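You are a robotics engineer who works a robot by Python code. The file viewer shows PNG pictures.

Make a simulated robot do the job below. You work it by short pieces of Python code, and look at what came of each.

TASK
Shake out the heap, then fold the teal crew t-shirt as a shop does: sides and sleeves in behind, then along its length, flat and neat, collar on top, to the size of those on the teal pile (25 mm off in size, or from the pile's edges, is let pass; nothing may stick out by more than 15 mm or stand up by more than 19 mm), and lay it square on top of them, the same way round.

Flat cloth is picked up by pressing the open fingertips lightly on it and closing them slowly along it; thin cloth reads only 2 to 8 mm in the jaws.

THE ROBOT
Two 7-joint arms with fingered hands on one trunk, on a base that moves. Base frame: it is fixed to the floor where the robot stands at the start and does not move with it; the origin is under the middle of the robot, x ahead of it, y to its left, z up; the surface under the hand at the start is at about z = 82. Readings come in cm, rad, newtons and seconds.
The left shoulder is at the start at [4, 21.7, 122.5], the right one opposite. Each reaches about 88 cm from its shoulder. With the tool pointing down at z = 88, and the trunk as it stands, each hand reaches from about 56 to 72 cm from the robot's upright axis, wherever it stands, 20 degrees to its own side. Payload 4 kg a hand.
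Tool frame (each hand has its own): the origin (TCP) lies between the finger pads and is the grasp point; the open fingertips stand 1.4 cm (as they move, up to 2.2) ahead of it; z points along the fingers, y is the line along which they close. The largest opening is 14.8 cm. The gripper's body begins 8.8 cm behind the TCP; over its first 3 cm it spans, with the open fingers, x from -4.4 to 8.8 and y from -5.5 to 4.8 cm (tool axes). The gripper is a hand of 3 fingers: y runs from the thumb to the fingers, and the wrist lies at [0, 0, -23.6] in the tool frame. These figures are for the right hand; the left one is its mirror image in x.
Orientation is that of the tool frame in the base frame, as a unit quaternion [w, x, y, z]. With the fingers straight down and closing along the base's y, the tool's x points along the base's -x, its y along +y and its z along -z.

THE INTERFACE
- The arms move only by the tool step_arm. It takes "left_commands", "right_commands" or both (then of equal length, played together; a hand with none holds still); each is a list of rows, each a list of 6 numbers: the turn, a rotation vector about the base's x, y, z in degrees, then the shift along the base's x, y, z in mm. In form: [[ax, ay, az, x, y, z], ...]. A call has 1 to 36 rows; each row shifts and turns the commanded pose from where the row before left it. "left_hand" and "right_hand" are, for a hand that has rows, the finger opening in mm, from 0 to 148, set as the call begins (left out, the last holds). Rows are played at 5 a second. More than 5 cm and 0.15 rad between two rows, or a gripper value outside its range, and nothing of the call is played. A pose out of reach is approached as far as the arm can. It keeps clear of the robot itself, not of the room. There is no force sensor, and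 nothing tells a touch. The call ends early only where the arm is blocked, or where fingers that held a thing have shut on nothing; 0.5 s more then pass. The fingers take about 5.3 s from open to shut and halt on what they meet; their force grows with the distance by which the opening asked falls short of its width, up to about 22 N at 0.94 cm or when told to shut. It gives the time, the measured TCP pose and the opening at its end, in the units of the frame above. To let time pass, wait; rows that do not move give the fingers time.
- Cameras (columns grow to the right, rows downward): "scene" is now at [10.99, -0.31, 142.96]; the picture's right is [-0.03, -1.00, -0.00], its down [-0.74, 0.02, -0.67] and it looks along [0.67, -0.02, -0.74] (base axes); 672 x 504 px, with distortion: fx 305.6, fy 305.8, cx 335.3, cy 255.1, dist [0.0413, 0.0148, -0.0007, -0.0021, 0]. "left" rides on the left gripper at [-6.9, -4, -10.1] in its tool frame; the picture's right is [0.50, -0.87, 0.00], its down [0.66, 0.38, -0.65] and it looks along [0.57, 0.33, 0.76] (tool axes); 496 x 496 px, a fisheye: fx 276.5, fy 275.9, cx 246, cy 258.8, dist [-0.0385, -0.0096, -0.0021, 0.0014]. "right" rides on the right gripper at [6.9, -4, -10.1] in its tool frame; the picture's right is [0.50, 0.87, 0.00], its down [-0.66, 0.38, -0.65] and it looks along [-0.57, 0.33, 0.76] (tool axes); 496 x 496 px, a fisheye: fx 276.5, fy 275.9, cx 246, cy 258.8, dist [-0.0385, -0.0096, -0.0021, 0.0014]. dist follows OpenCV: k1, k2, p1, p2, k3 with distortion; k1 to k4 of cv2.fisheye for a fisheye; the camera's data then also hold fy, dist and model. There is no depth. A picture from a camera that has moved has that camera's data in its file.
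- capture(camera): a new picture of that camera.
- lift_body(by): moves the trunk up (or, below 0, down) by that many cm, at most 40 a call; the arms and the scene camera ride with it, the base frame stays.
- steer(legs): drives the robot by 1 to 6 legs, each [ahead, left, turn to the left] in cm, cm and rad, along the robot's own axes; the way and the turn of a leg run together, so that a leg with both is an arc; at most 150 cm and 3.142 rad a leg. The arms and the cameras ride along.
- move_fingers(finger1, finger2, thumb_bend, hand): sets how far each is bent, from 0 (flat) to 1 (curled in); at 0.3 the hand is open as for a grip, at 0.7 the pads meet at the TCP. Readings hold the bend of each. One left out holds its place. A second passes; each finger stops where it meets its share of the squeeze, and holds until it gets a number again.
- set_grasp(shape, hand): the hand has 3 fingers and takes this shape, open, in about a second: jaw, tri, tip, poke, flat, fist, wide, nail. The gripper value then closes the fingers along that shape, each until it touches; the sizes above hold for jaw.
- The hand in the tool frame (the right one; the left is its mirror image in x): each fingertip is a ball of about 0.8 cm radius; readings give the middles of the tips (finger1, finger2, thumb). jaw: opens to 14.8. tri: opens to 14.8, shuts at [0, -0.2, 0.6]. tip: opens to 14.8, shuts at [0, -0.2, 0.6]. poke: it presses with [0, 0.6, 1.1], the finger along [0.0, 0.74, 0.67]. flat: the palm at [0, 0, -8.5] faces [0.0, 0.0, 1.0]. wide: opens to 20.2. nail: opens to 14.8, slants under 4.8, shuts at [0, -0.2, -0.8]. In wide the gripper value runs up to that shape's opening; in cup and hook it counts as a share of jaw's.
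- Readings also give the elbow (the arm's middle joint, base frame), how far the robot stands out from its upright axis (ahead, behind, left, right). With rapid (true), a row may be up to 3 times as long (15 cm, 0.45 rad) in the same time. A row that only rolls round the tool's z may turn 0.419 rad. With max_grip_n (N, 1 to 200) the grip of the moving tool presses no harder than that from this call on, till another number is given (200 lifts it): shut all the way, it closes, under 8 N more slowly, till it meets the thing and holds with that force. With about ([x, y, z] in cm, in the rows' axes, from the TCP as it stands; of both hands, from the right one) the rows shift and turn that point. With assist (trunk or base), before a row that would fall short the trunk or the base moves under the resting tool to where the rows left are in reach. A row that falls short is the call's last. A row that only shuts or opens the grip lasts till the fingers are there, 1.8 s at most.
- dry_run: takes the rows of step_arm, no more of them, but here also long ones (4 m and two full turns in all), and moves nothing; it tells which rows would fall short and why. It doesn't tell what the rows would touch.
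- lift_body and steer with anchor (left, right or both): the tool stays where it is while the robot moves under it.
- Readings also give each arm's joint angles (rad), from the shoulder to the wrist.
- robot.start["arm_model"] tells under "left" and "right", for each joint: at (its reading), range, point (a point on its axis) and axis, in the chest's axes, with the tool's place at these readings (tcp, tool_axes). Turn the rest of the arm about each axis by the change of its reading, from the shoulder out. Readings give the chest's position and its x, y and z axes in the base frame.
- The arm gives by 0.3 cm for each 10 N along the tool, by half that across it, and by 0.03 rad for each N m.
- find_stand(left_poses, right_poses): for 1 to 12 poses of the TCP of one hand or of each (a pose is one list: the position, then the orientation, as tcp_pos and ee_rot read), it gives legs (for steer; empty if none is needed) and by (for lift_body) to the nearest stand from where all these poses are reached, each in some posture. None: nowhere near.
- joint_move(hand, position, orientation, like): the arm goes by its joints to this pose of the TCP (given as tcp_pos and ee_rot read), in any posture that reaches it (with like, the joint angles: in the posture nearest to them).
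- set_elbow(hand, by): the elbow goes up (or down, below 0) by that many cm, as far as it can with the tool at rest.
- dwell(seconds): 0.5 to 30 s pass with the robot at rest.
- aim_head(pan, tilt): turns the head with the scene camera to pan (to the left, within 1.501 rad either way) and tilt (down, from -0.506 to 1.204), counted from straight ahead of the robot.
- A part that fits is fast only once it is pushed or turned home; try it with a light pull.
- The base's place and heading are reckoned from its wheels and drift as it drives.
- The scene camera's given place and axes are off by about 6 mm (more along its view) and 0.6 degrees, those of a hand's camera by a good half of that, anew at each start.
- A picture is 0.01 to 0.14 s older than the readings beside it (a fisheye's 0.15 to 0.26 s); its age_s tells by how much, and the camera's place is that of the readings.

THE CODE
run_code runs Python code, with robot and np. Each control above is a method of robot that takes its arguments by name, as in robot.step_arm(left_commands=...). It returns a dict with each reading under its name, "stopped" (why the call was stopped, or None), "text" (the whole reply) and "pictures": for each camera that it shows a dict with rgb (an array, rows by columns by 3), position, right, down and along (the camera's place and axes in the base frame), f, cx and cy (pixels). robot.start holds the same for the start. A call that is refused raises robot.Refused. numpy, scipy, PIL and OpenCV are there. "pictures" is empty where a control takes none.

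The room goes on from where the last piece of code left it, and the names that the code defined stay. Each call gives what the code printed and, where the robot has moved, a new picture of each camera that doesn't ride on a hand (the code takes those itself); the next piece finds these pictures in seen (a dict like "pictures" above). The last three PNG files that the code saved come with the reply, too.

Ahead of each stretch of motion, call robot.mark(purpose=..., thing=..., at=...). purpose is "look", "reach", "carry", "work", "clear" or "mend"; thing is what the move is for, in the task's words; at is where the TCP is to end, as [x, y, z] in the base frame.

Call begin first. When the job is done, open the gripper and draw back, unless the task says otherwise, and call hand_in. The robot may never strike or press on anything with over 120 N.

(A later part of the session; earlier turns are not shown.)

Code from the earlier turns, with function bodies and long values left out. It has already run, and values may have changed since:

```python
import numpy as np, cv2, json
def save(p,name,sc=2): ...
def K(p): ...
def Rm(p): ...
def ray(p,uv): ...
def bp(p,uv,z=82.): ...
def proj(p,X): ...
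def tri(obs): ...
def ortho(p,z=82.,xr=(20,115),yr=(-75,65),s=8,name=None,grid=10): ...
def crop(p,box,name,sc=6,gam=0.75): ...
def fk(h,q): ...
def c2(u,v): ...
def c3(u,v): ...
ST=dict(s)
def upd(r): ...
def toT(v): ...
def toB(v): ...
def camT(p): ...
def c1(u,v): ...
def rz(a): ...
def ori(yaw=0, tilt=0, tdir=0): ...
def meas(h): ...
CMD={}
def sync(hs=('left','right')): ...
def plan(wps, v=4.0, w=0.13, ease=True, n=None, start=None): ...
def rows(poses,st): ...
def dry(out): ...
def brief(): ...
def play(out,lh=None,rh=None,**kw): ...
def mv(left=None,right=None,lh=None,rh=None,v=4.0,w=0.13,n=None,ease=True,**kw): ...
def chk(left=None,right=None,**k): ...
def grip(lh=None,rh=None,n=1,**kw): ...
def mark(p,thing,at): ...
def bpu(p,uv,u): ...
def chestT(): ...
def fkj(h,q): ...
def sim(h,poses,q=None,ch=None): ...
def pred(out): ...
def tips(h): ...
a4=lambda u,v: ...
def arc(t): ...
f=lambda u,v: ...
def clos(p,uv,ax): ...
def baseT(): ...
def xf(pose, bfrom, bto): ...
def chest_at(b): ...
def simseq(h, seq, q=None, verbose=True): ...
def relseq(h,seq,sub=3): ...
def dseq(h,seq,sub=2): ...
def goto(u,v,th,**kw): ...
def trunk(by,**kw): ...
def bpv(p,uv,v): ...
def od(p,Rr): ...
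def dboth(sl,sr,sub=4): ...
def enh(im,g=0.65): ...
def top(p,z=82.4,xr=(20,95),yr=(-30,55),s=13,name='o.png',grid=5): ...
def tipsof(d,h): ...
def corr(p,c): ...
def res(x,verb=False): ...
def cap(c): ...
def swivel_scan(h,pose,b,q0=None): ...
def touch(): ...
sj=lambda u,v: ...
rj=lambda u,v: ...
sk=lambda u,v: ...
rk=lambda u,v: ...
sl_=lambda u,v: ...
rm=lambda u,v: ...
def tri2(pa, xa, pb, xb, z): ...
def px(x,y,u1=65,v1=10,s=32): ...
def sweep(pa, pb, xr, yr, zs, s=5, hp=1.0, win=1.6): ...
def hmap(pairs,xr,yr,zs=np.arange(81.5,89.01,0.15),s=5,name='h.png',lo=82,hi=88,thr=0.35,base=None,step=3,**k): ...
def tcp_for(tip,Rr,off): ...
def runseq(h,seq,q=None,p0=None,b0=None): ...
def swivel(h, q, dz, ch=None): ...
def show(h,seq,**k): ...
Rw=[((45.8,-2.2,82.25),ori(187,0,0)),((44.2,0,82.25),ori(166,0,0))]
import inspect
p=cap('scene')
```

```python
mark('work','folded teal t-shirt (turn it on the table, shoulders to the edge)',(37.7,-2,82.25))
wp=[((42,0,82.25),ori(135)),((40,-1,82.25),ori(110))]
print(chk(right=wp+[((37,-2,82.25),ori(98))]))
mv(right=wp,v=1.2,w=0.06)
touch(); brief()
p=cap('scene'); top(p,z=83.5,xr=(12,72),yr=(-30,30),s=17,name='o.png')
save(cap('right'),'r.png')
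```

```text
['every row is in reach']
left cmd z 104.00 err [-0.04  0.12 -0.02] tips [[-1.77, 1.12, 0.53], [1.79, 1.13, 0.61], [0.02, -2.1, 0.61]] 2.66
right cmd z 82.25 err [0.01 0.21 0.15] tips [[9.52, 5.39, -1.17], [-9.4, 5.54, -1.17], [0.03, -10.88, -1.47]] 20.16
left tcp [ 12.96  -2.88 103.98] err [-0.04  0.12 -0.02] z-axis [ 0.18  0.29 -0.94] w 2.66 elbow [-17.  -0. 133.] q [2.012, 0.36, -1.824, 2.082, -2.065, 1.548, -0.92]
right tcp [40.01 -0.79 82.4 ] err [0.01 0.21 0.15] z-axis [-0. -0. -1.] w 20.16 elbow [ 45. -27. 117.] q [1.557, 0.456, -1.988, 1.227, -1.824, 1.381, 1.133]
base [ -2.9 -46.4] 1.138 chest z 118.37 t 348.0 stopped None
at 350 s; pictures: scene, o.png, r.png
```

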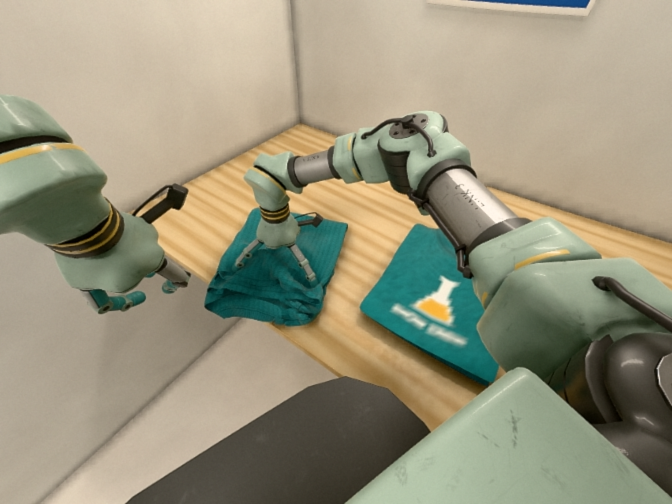

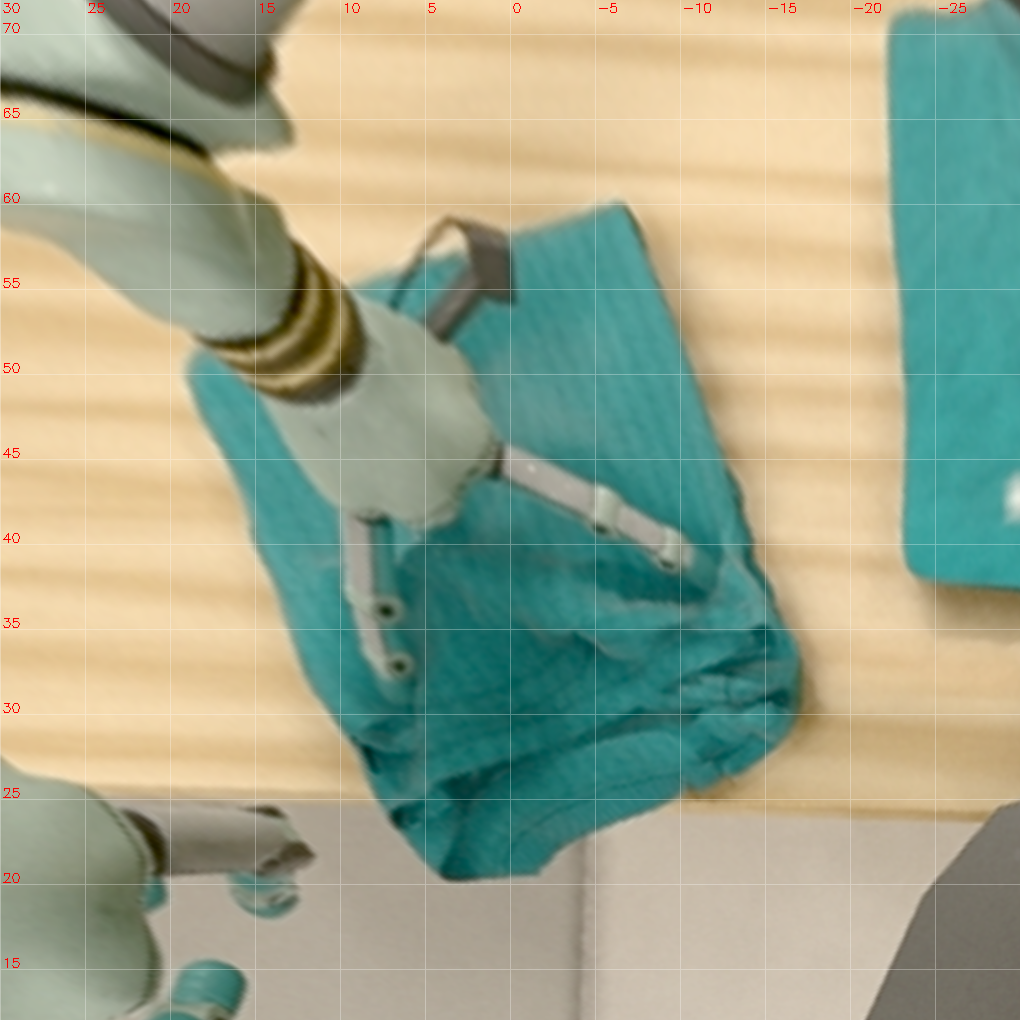

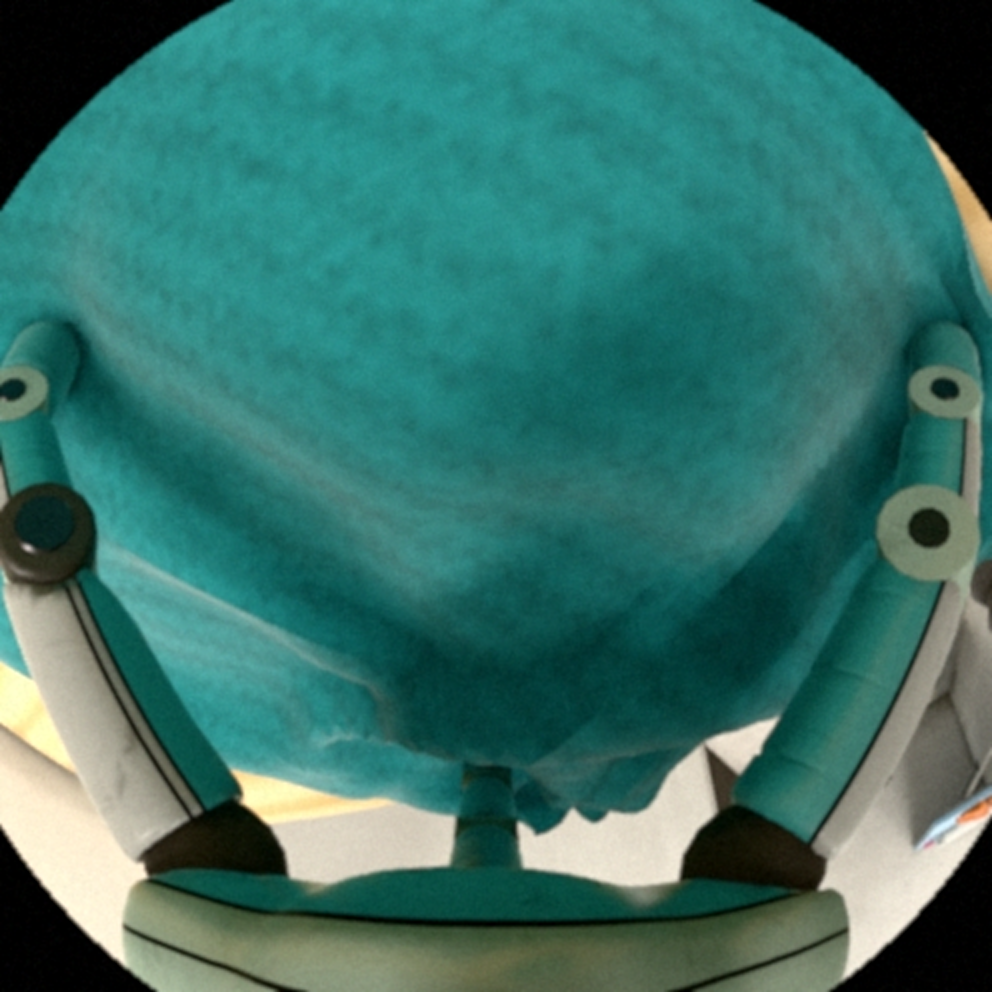

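```python
brief()
p=cap('scene'); pl=cap('left')
save(pl,'l.png')
crop(p,(190,200,360,340),'c.png',7,0.65)
print(CMD['right'])
```

```text
left tcp [ 12.96  -2.88 103.98] err [-0.04  0.12 -0.02] z-axis [ 0.18  0.29 -0.94] w 2.66 elbow [-17.  -0. 133.] q [2.012, 0.36, -1.824, 2.082, -2.065, 1.548, -0.92]
right tcp [40.01 -0.79 82.4 ] err [0.01 0.21 0.15] z-axis [-0. -0. -1.] w 20.16 elbow [ 45. -27. 117.] q [1.557, 0.456, -1.988, 1.227, -1.824, 1.381, 1.133]
base [ -2.9 -46.4] 1.138 chest z 118.37 t 348.0 stopped None
(array([40.  , -1.  , 82.25]), array([[ 0.34202014, -0.93969262,  0.        ],
       [-0.93969262, -0.34202014, -0.        ],
       [ 0.        ,  0.        , -1.        ]]))
at 351 s; pictures: l.png, c.png
```

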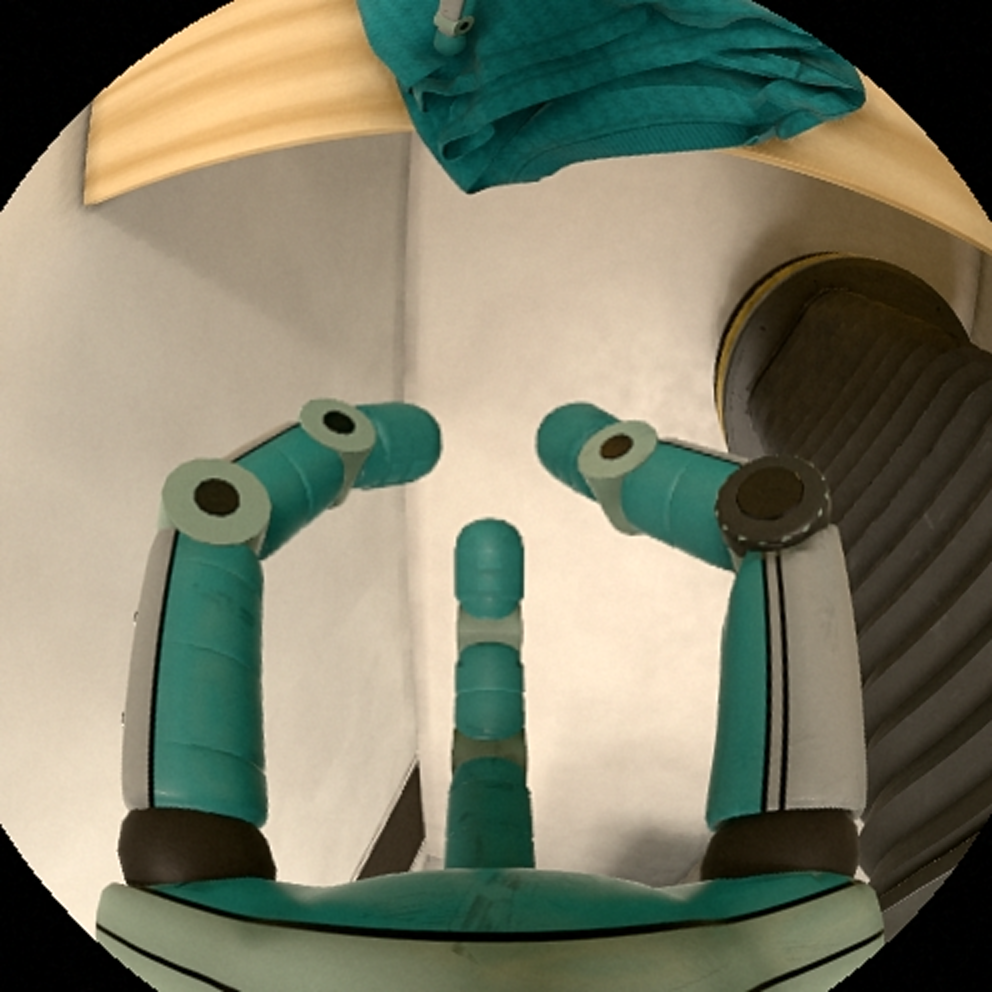

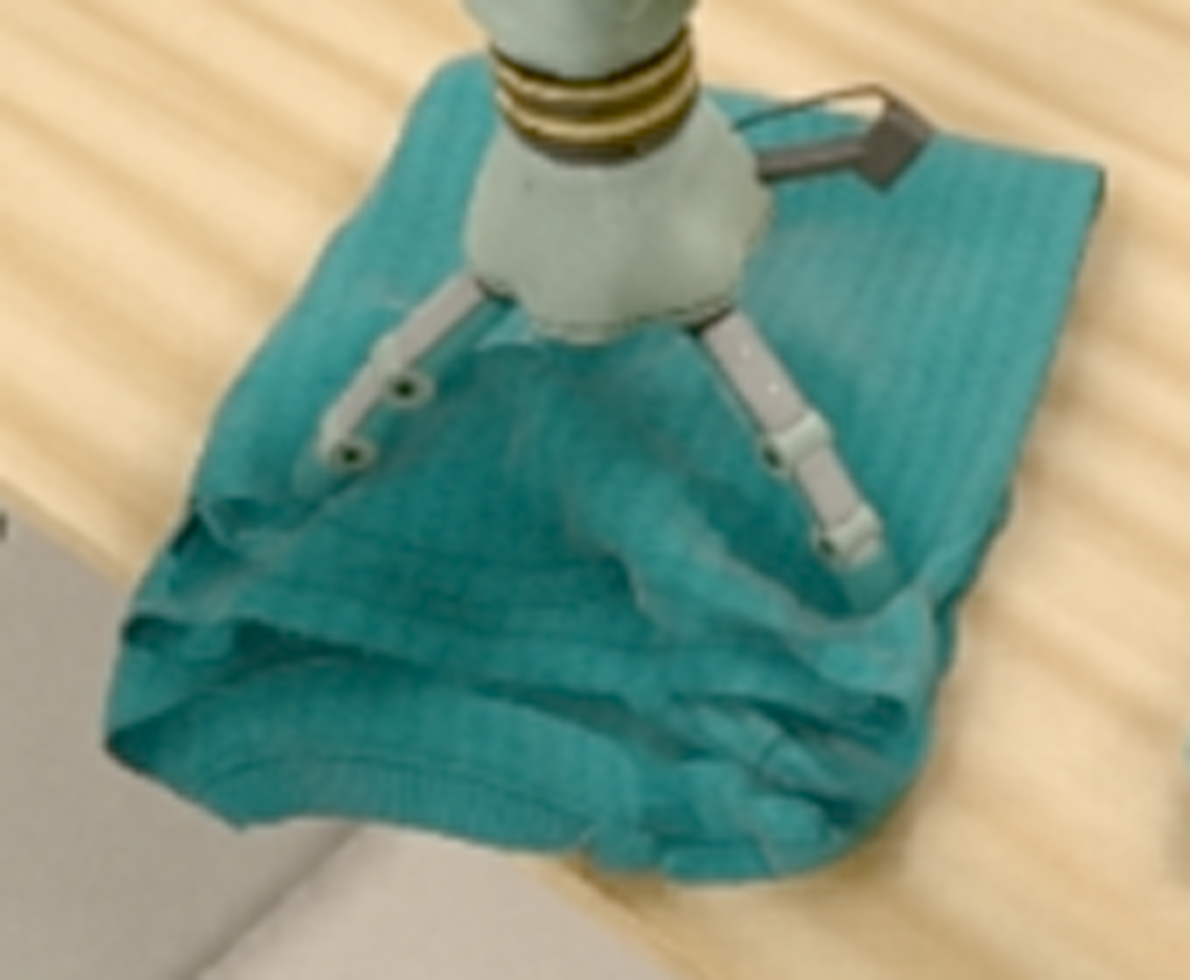

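```python
crop(pl,(165,0,445,120),'c.png',4.5,0.6)
def sc(x,y): return (190+x/7,200+y/7)
def lc(x,y): return (x/2,y/2)
for nm,a,b in [('L shoulder corner',sc(108,748),lc(468,193)),('L collar peak',sc(240,828),lc(552,174)),('hem back corner',sc(125,640),lc(443,152)),('R collar peak',sc(585,860),lc(770,145))]:
    print(nm,tri([(p,a),(pl,b)]))
H,C=hmap([(p,pl)],(17,42),(-20,16),'h.png' and np.arange(78,89,0.15),s=6,name='h.png',lo=79,hi=88,step=2,base=pl)
```

```text
L shoulder corner (array([21.05959484,  5.83253881, 80.79782967]), [0.08, 0.08])
L collar peak (array([22.16998785,  1.07929803, 79.24153543]), [0.34, 0.34])
hem back corner (array([23.46796445,  6.58954253, 83.32199117]), [0.06, 0.06])
R collar peak (array([ 25.09354961, -11.48272037,  84.86612193]), [0.17, 0.17])
at 351 s; pictures: c.png, h.png
```

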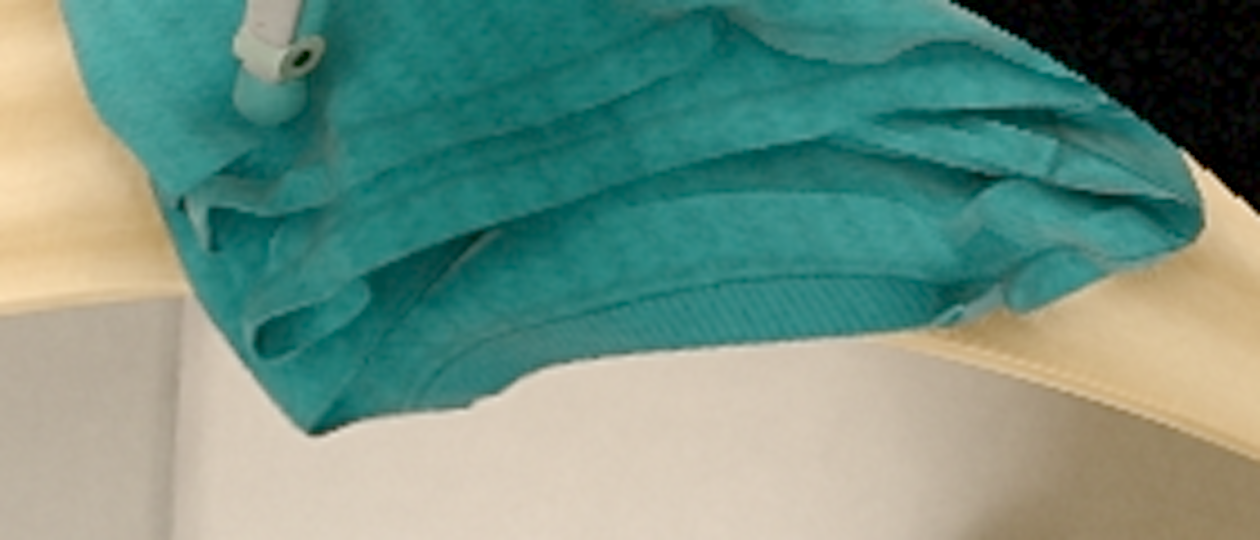

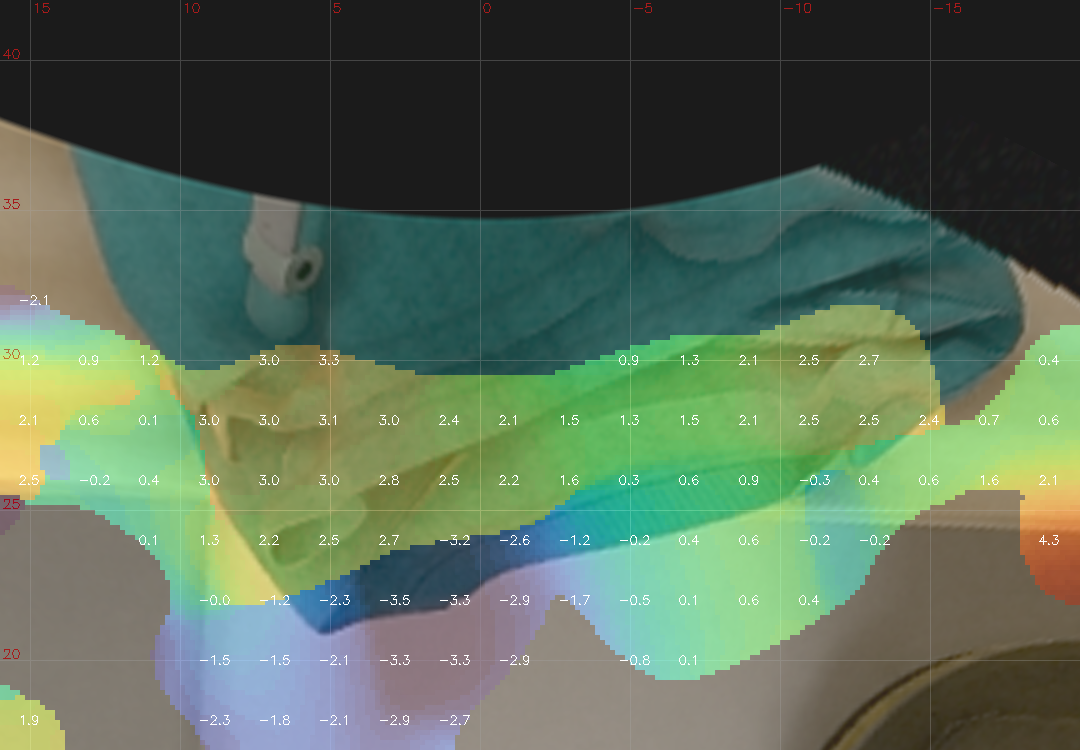

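```python
mark('work','folded teal t-shirt (turn it on the table, shoulders to the edge)',(35.8,-2,82.25))
wp=[((38.5,-1.6,82.25),ori(94)),((35.8,-2,82.25),ori(86))]
mv(right=wp,v=1.0,w=0.05)
touch(); brief()
p=cap('scene'); pl=cap('left'); top(p,z=83.5,xr=(12,72),yr=(-30,30),s=17,name='o.png')
crop(pl,(130,0,450,150),'c.png',4,0.6)
```

```text
left cmd z 104.00 err [-0.03  0.1  -0.01] tips [[-1.77, 1.12, 0.53], [1.79, 1.13, 0.61], [0.02, -2.1, 0.61]] 2.66
right cmd z 82.25 err [0.03 0.15 0.1 ] tips [[9.5, 5.47, -1.2], [-9.69, 5.59, -1.43], [0.03, -10.88, -1.47]] 20.2
left tcp [ 12.97  -2.9  103.99] err [-0.03  0.1  -0.01] z-axis [ 0.18  0.29 -0.94] w 2.66 elbow [-17.  -0. 133.] q [2.012, 0.36, -1.824, 2.082, -2.065, 1.548, -0.92]
right tcp [35.83 -1.85 82.35] err [0.03 0.15 0.1 ] z-axis [-0.01 -0.   -1.  ] w 20.2 elbow [ 45. -27. 117.] q [1.55, 0.454, -1.953, 1.368, -1.902, 1.396, 1.717]
base [ -2.9 -46.4] 1.138 chest z 118.37 t 353.4 stopped None
at 355 s; pictures: scene, o.png, c.png
```

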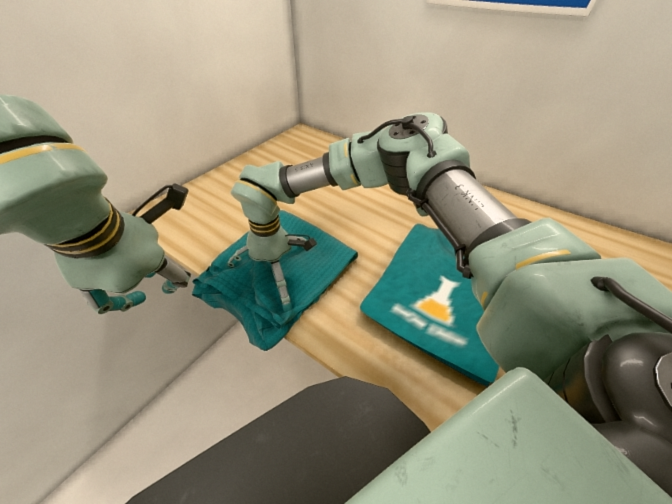

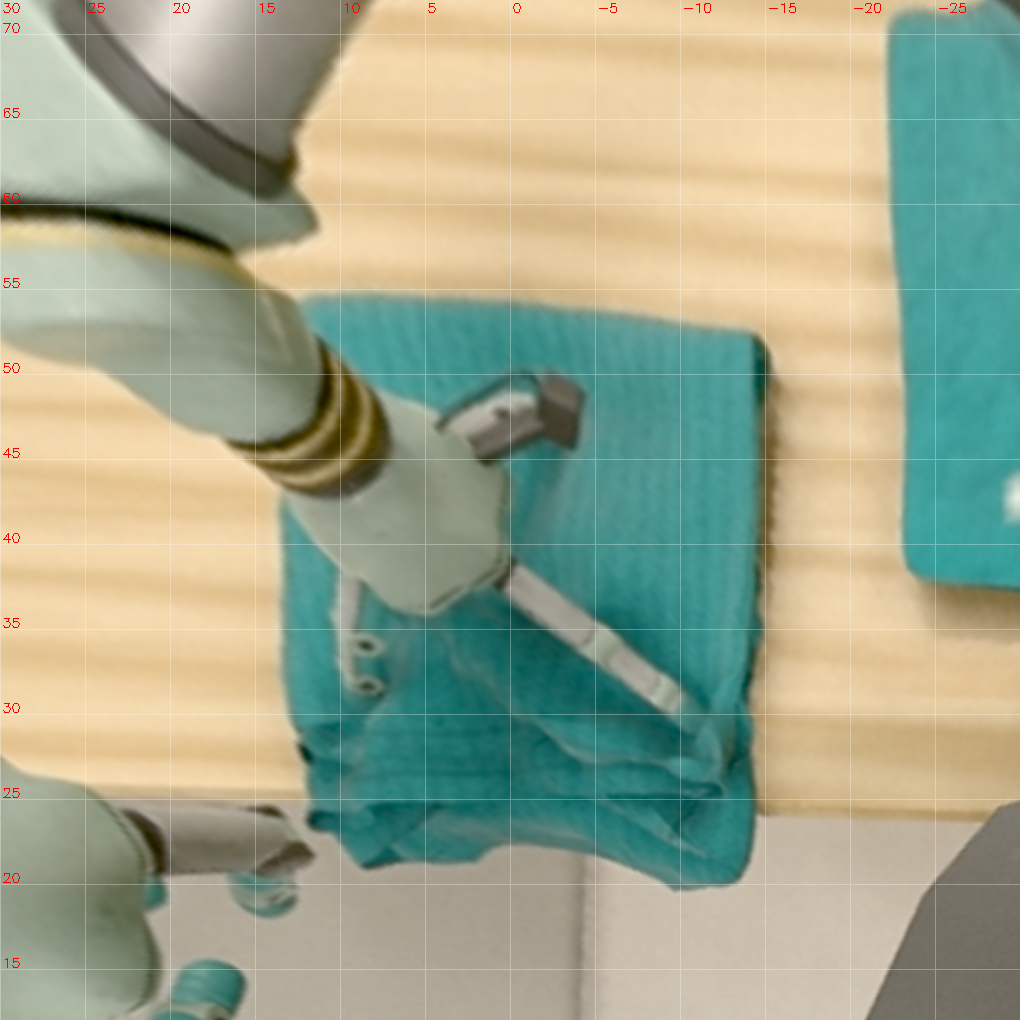

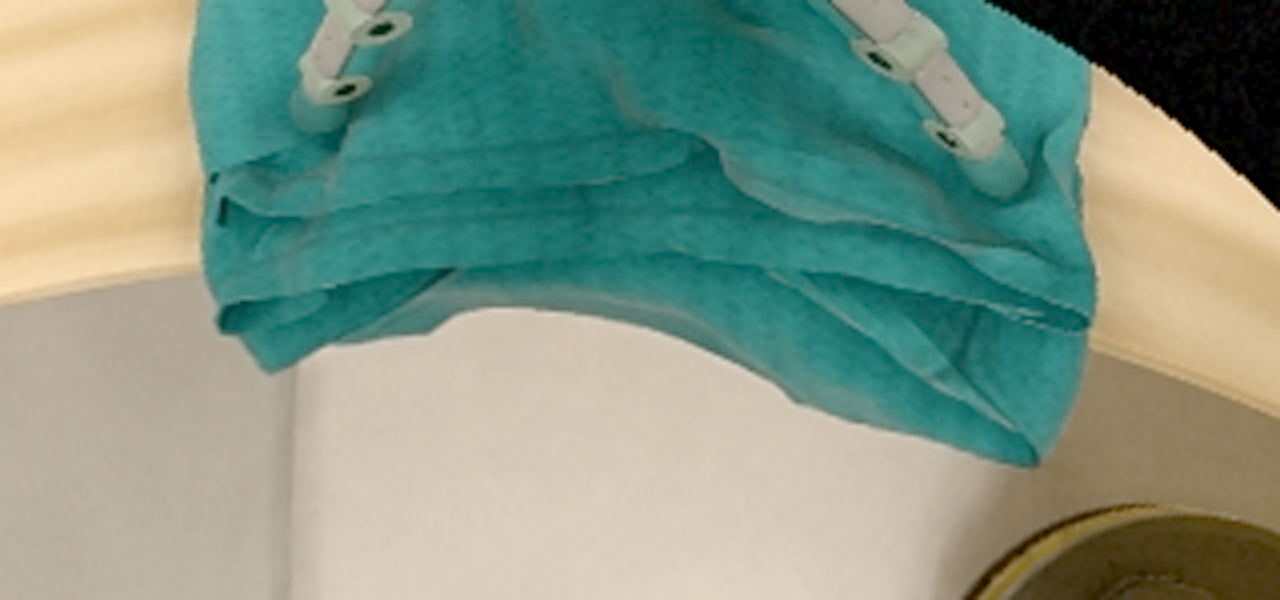

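```python
crop(p,(180,250,320,360),'c.png',8,0.6)
H,C=hmap([(p,pl)],(16,36),(-19,17),np.arange(77,88,0.15),s=6,name='h.png',lo=78,hi=87,step=2,base=pl)
```

```text
at 355 s; pictures: c.png, h.png
```

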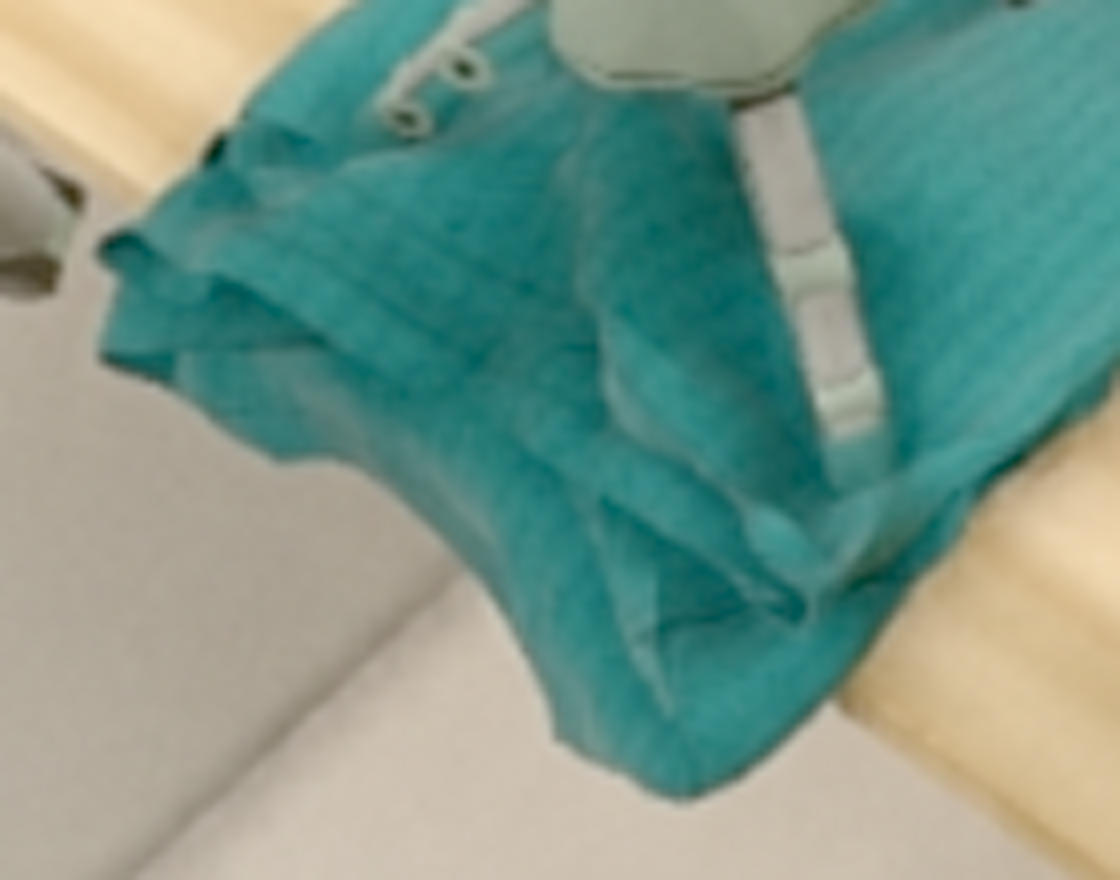

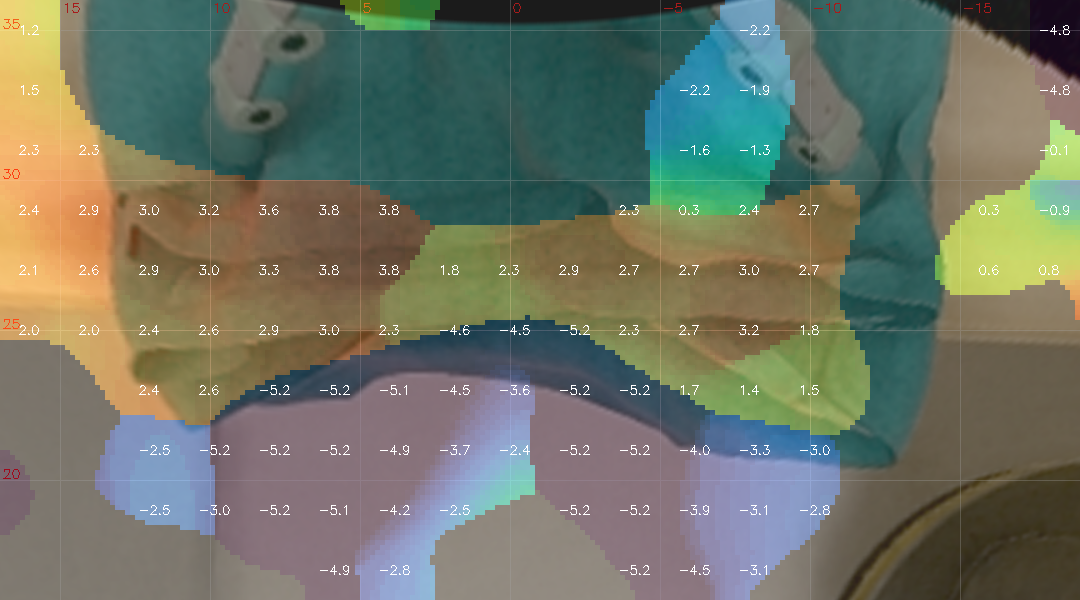

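```python
def sc(x,y): return (180+x/8,250+y/8)
def lc(x,y): return (130+x/4,y/4)
for nm,a,b in [('L shoulder corner',sc(103,360),lc(270,374)),('L collar peak',sc(278,462),lc(430,333)),('L hem back corner',sc(97,255),lc(219,325)),('L hem front',sc(213,150),lc(213,178)),('R collar peak',sc(556,740),lc(797,403)),('R shoulder',sc(690,798),lc(1037,466)),('R hem back',sc(803,612),lc(1090,322)),('R hem front',sc(822,560),lc(1088,280))]:
    X,e=tri([(p,a),(pl,b)]); print(nm,X.round(1),e)
for uv in [(0,303),(100,288),(190,273),(1100,352),(1270,415)]:
    print('edge',np.round(bp(pl,lc(*uv),82.25),1))
```

```text
L shoulder corner [21.8 11.1 80.4] [0.11, 0.11]
L collar peak [23.3  6.8 76.8] [0.01, 0.01]
L hem back corner [23.2 11.3 83.6] [0.04, 0.04]
L hem front [28.1 11.8 83.5] [0.5, 0.5]
R collar peak [21.6 -5.7 75.7] [0.1, 0.1]
R shoulder [ 20.6 -12.8  82. ] [0.12, 0.12]
R hem back [ 24.8 -13.4  85.4] [0.06, 0.06]
R hem front [ 25.9 -13.1  86. ] [0.07, 0.07]
edge [[25.9 21.4 82.2]]
edge [[25.5 16.8 82.2]]
edge [[25.5 13.2 82.2]]
edge [[ 24.5 -14.4  82.2]]
edge [[ 24.3 -20.2  82.2]]
at 355 s; pictures: none, as the robot has not moved
```

```python
print('start in T',toT(np.array([0,0,0.])), 'base',baseT())
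AM=robot.start['arm_model']
for h in ['left','right']:
    print(h,[ (np.round(j['range'],2).tolist()) for j in (AM[h]['joints'] if 'joints' in AM[h] else [])], list(AM[h].keys()))
def lowoff(h,r):  # the single low finger is finger2
    s=-1 if h=='right' else 1
    return np.array([s*r*0.866,r*0.5,0.6])
def gori(h,tilt,az):
    return ori(150+az,tilt,az) if h=='right' else ori(30-az,tilt,-az)
for h in ['left','right']:
    Rr=gori(h,45,20); print(h,(Rr@lowoff(h,4)).round(2), 'cam',(Rr@np.array([6.9*(1 if h=='right' else -1),-4,-10.1])).round(1))
print(ST['left_fingertips'])
```

```text
start in T [0. 0. 0.] base [ -2.88666045 -46.39029631  65.20259709 118.37      ]
left [] ['at', 'range', 'point', 'axis', 'slides', 'tcp', 'tool_axes']
right [] ['at', 'range', 'point', 'axis', 'slides', 'tcp', 'tool_axes']
left [-2.26  0.82 -3.25] cam [-1.4  0.5 12.8]
right [-2.26 -0.82 -3.25] cam [-1.4 -0.5 12.8]
[[-1.77, 1.12, 0.53], [1.79, 1.13, 0.61], [0.02, -2.1, 0.61]]
at 355 s; pictures: none, as the robot has not moved
```

```python
print(np.round(AM['left']['range'],2).tolist()); print(np.round(AM['right']['range'],2).tolist())
b0=baseT()
def gp(h,tip,tilt,az,r): 
    Rr=gori(h,tilt,az); return (tcp_for(tip,Rr,lowoff(h,r)),Rr)
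RUP=((36,-6,100),ori(120))
for B in [(-35,-10,-2,118.4),(-35,-6,-2,118.4),(-30,-8,-2,112),(-35,-8,-2,110)]:
    print('stand',B)
    for h,tip0,tip1 in [('left',(22,9,76.5),(24.2,8.8,82.7)),('right',(20,-10.6,78),(23.4,-10.6,82.7))]:
        first=[(RUP,b0)] if h=='right' else []
        base_pose=RUP if h=='right' else CMD['left']
        seq=first+[(xf(base_pose,b0,np.array(B)),B),(gp(h,tip0,45,20,7),B),(gp(h,tip1,45,20,0.9),B)]
        show(h,seq)
```

```text
[[-1.15, 2.97], [-0.4, 2.57], [-2.57, 2.57], [0.03, 2.51], [-2.86, 2.86], [-2.86, 2.86], [-3.0, 3.0]]
[[-1.15, 2.97], [-0.4, 2.57], [-2.57, 2.57], [0.03, 2.51], [-2.86, 2.86], [-2.86, 2.86], [-3.0, 3.0]]
stand (-35, -10, -2, 118.4)
l [ 11.  -8. 104.] [-35 -10  -2] e [  2.  20. 133.] maxv 20.3 q [ 2.01  0.35 -1.83  2.06 -2.06  1.54 -0.93] q2min 0.29 q4 2.06 2.3 q5 -2.09 err 0.0
l [26.  7. 82.] [-35 -10  -2] e [ -4.  35. 109.] maxv 34.9 q [ 1.22  0.8  -1.73  1.78 -2.91  0.89 -0.09] q2min 0.42 q4 1.78 2.11 q5 -2.91 err 0.0
l [24.  9. 84.] [-35 -10  -2] e [ -5.  37. 110.] maxv 36.7 q [ 1.25  0.87 -1.74  1.89 -2.92  0.93 -0.1 ] q2min 0.81 q4 1.8 1.89 q5 -2.92 err 0.0
r [ 36  -6 100] [ -3. -46.  65.] e [ 47. -31. 128.] maxv -26.8 q [ 1.92  0.57 -1.97  1.61 -1.76  1.63  1.08] q2min 0.46 q4 1.39 1.61 q5 -1.89 err 0.0
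r [ 17. -30. 100.] [-35 -10  -2] e [ -2. -50. 129.] maxv -33.6 q [ 1.92  0.57 -1.98  1.61 -1.76  1.63  1.08] q2min 0.57 q4 1.61 1.98 q5 -1.81 err 0.0
r [24. -9. 83.] [-35 -10  -2] e [  5. -34. 120.] maxv -34.2 q [ 1.66  0.09 -2.37  1.7  -2.95  0.94  0.72] q2min 0.09 q4 1.66 1.82 q5 -2.95 err 0.0
r [ 24. -11.  84.] [-35 -10  -2] e [  5. -36. 120.] maxv -34.3 q [ 1.68  0.13 -2.37  1.75 -2.98  0.96  0.73] q2min 0.09 q4 1.7 1.75 q5 -2.98 err 0.0
stand (-35, -6, -2, 118.4)
l [ 11.  -4. 104.] [-35  -6  -2] e [  2.  24. 133.] maxv 24.3 q [ 2.01  0.35 -1.83  2.06 -2.06  1.54 -0.93] q2min 0.29 q4 2.06 2.3 q5 -2.09 err 0.0
l [26.  7. 82.] [-35  -6  -2] e [ -2.  36. 108.] maxv 36.2 q [ 1.23  0.71 -1.74  1.78 -2.96  0.97 -0.05] q2min 0.4 q4 1.78 2.09 q5 -2.96 err 0.0
l [24.  9. 84.] [-35  -6  -2] e [ -3.  38. 109.] maxv 38.2 q [ 1.26  0.78 -1.75  1.89 -2.97  1.02 -0.06] q2min 0.72 q4 1.79 1.89 q5 -2.97 err 0.0
r [ 36  -6 100] [ -3. -46.  65.] e [ 47. -31. 128.] maxv -26.8 q [ 1.92  0.57 -1.97  1.61 -1.76  1.63  1.08] q2min 0.46 q4 1.39 1.61 q5 -1.89 err 0.0
r [ 17. -26. 100.] [-35  -6  -2] e [ -2. -46. 129.] maxv -33.2 q [ 1.92  0.57 -1.98  1.61 -1.76  1.63  1.08] q2min 0.57 q4 1.61 1.98 q5 -1.81 err 0.0
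r [24. -9. 83.] [-35  -6  -2] e [  4. -34. 120.] maxv -34.1 q [ 1.67  0.2  -2.37  1.75 -3.    0.93  0.71] q2min 0.2 q4 1.66 1.85 q5 -3.0 err 0.0
r [ 24. -11.  84.] [-35  -6  -2] e [  4. -36. 120.] maxv -34.2 q [ 1.68  0.24 -2.38  1.8  -3.03  0.94  0.72] q2min 0.2 q4 1.76 1.8 q5 -3.03 err 0.0
stand (-30, -8, -2, 112)
l [16. -6. 98.] [-30  -8  -2] e [  7.  22. 126.] maxv 22.3 q [ 2.01  0.35 -1.83  2.06 -2.06  1.54 -0.93] q2min 0.29 q4 2.06 2.3 q5 -2.09 err 0.0
l [26.  7. 82.] [-30  -8  -2] e [  1.  38. 106.] maxv 38.3 q [ 1.38  0.85 -1.79  2.08 -2.97  1.14 -0.04] q2min 0.41 q4 2.08 2.18 q5 -2.97 err 0.0
l [24.  9. 84.] [-30  -8  -2] e [ -0.  40. 108.] maxv 39.9 q [ 1.41  0.91 -1.8   2.18 -2.96  1.18 -0.06] q2min 0.86 q4 2.09 2.18 q5 -2.97 err 0.0
r [ 36  -6 100] [ -3. -46.  65.] e [ 47. -31. 128.] maxv -26.8 q [ 1.92  0.57 -1.97  1.61 -1.76  1.63  1.08] q2min 0.46 q4 1.39 1.61 q5 -1.89 err 0.0
r [ 22. -28.  94.] [-30  -8  -2] e [  3. -48. 122.] maxv -33.4 q [ 1.92  0.57 -1.98  1.61 -1.76  1.63  1.08] q2min 0.57 q4 1.61 1.98 q5 -1.81 err 0.0
r [24. -9. 83.] [-30  -8  -2] e [  9. -35. 120.] maxv -34.6 q [ 1.84  0.16 -2.36  2.01 -2.96  1.1   0.75] q2min 0.16 q4 1.68 2.02 q5 -2.96 err 0.0
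r [ 24. -11.  84.] [-30  -8  -2] e [  8. -36. 120.] maxv -34.8 q [ 1.85  0.2  -2.37  2.06 -2.99  1.11  0.75] q2min 0.16 q4 2.01 2.06 q5 -2.99 err 0.0
stand (-35, -8, -2, 110)
l [11. -6. 96.] [-35  -8  -2] e [  2.  22. 124.] maxv 22.3 q [ 2.01  0.35 -1.83  2.06 -2.06  1.54 -0.93] q2min 0.29 q4 2.06 2.3 q5 -2.09 err 0.0
l [26.  7. 82.] [-35  -8  -2] e [ -2.  37. 105.] maxv 36.9 q [ 1.41  0.8  -1.74  1.92 -2.78  1.05 -0.16] q2min 0.41 q4 1.92 2.1 q5 -2.78 err 0.0
l [24.  9. 84.] [-35  -8  -2] e [ -4.  39. 107.] maxv 38.6 q [ 1.45  0.87 -1.74  2.01 -2.77  1.09 -0.17] q2min 0.81 q4 1.93 2.01 q5 -2.78 err 0.0
r [ 36  -6 100] [ -3. -46.  65.] e [ 47. -31. 128.] maxv -26.8 q [ 1.92  0.57 -1.97  1.61 -1.76  1.63  1.08] q2min 0.46 q4 1.39 1.61 q5 -1.89 err 0.0
r [ 17. -28.  92.] [-35  -8  -2] e [ -2. -48. 120.] maxv -33.4 q [ 1.92  0.57 -1.98  1.61 -1.76  1.63  1.08] q2min 0.57 q4 1.61 1.98 q5 -1.81 err 0.0
r [24. -9. 83.] [-35  -8  -2] e [  4. -36. 118.] maxv -36.0 q [ 1.83  0.2  -2.28  1.84 -2.78  0.95  0.58] q2min 0.2 q4 1.66 1.88 q5 -2.78 err 0.0
r [ 24. -11.  84.] [-35  -8  -2] e [  3. -37. 118.] maxv -36.1 q [ 1.85  0.24 -2.29  1.89 -2.81  0.96  0.58] q2min 0.2 q4 1.85 1.89 q5 -2.81 err 0.0
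at 355 s; pictures: none, as the robot has not moved
```

```python
mark('work','folded teal t-shirt (slide its shoulders over the edge)',(34.6,-2,82.25))
mv(right=[((34.6,-2,82.25),ori(84))],v=0.5,w=0.02,ease=False)
mark('clear','folded teal t-shirt',(33,-2,103))
mv(right=[((34.6,-2,88),ori(84)),((33,-2,103),ori(130))],v=3.5,w=0.13)
p=cap('scene'); pl=cap('left'); pr=cap('right')
brief()
top(p,z=83.5,xr=(12,72),yr=(-30,30),s=17,name='o.png')
crop(pl,(130,0,450,150),'c.png',4,0.6)
```

```text
left tcp [ 12.94  -2.87 103.98] err [-0.06  0.13 -0.02] z-axis [ 0.18  0.29 -0.94] w 2.66 elbow [-17.  -0. 133.] q [2.012, 0.36, -1.824, 2.082, -2.065, 1.55, -0.918]
right tcp [ 32.95  -1.77 102.98] err [-0.05  0.23 -0.02] z-axis [-0.  0. -1.] w 20.12 elbow [ 44. -28. 130.] q [1.948, 0.438, -1.936, 1.466, -1.728, 1.698, 0.866]
base [ -2.9 -46.4] 1.138 chest z 118.37 t 359.8 stopped None
at 360 s; pictures: scene, o.png, c.png
```

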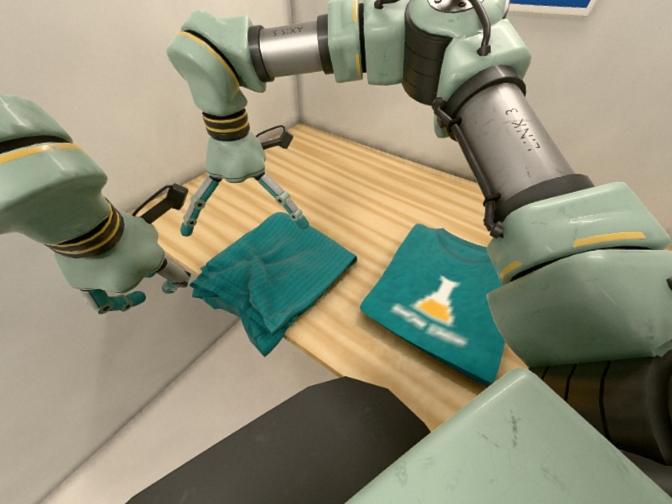

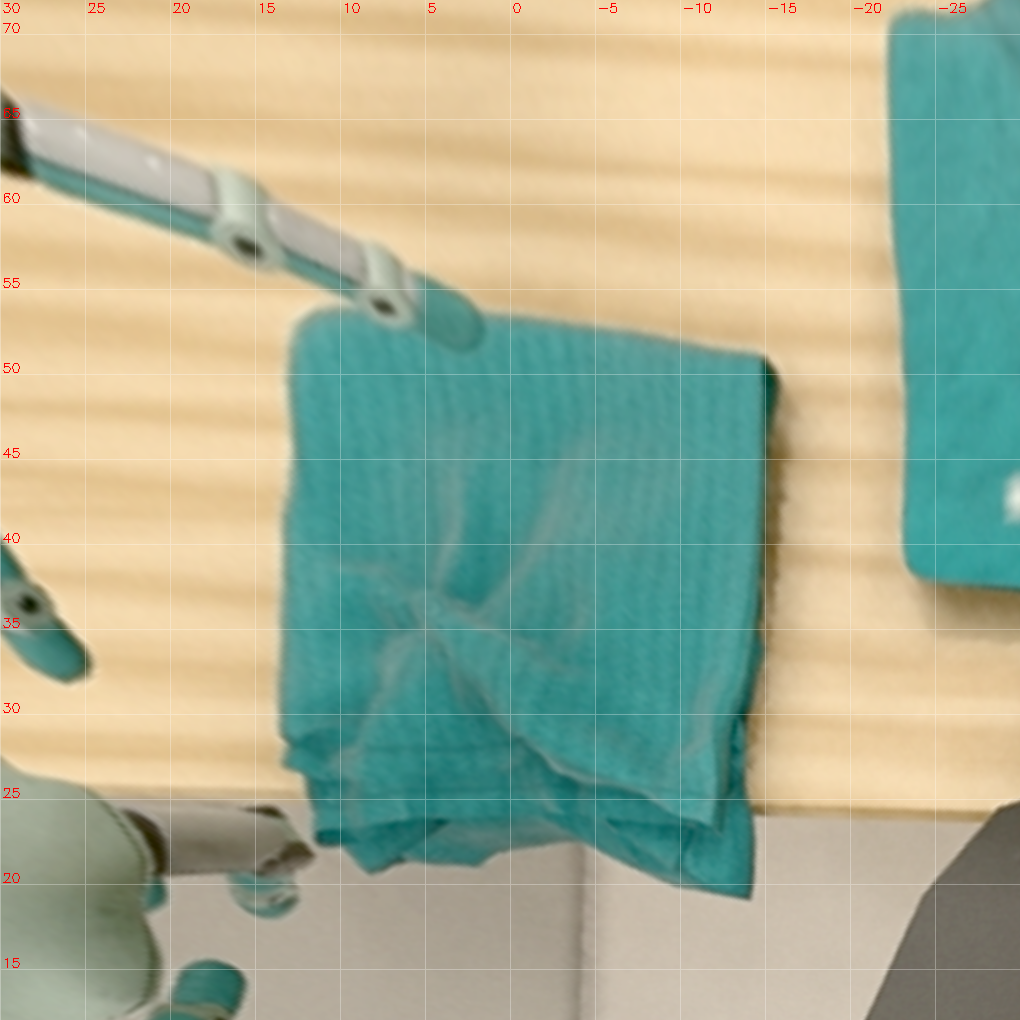

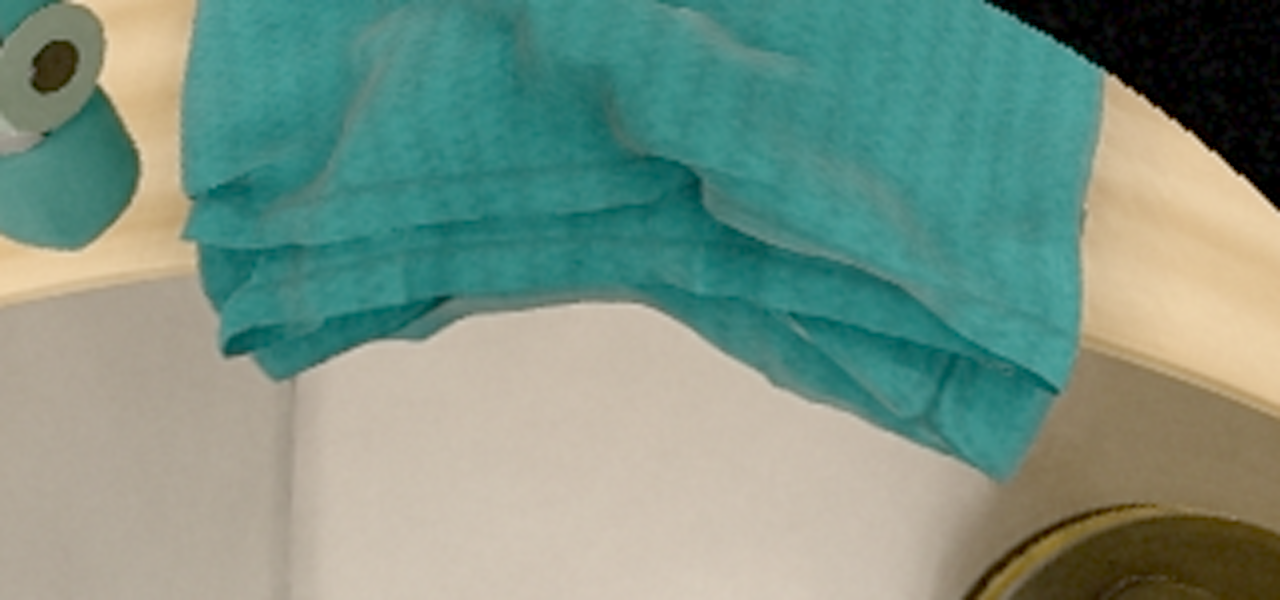

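```python
H,C=hmap([(p,pr)],(18,58),(-20,18),np.arange(80,89,0.15),s=6,name='h.png',lo=82,hi=88,step=2,base=p)
save(pr,'r.png')
crop(p,(180,250,320,360),'c.png',8,0.6)
```

```text
at 360 s; pictures: h.png, r.png, c.png
```

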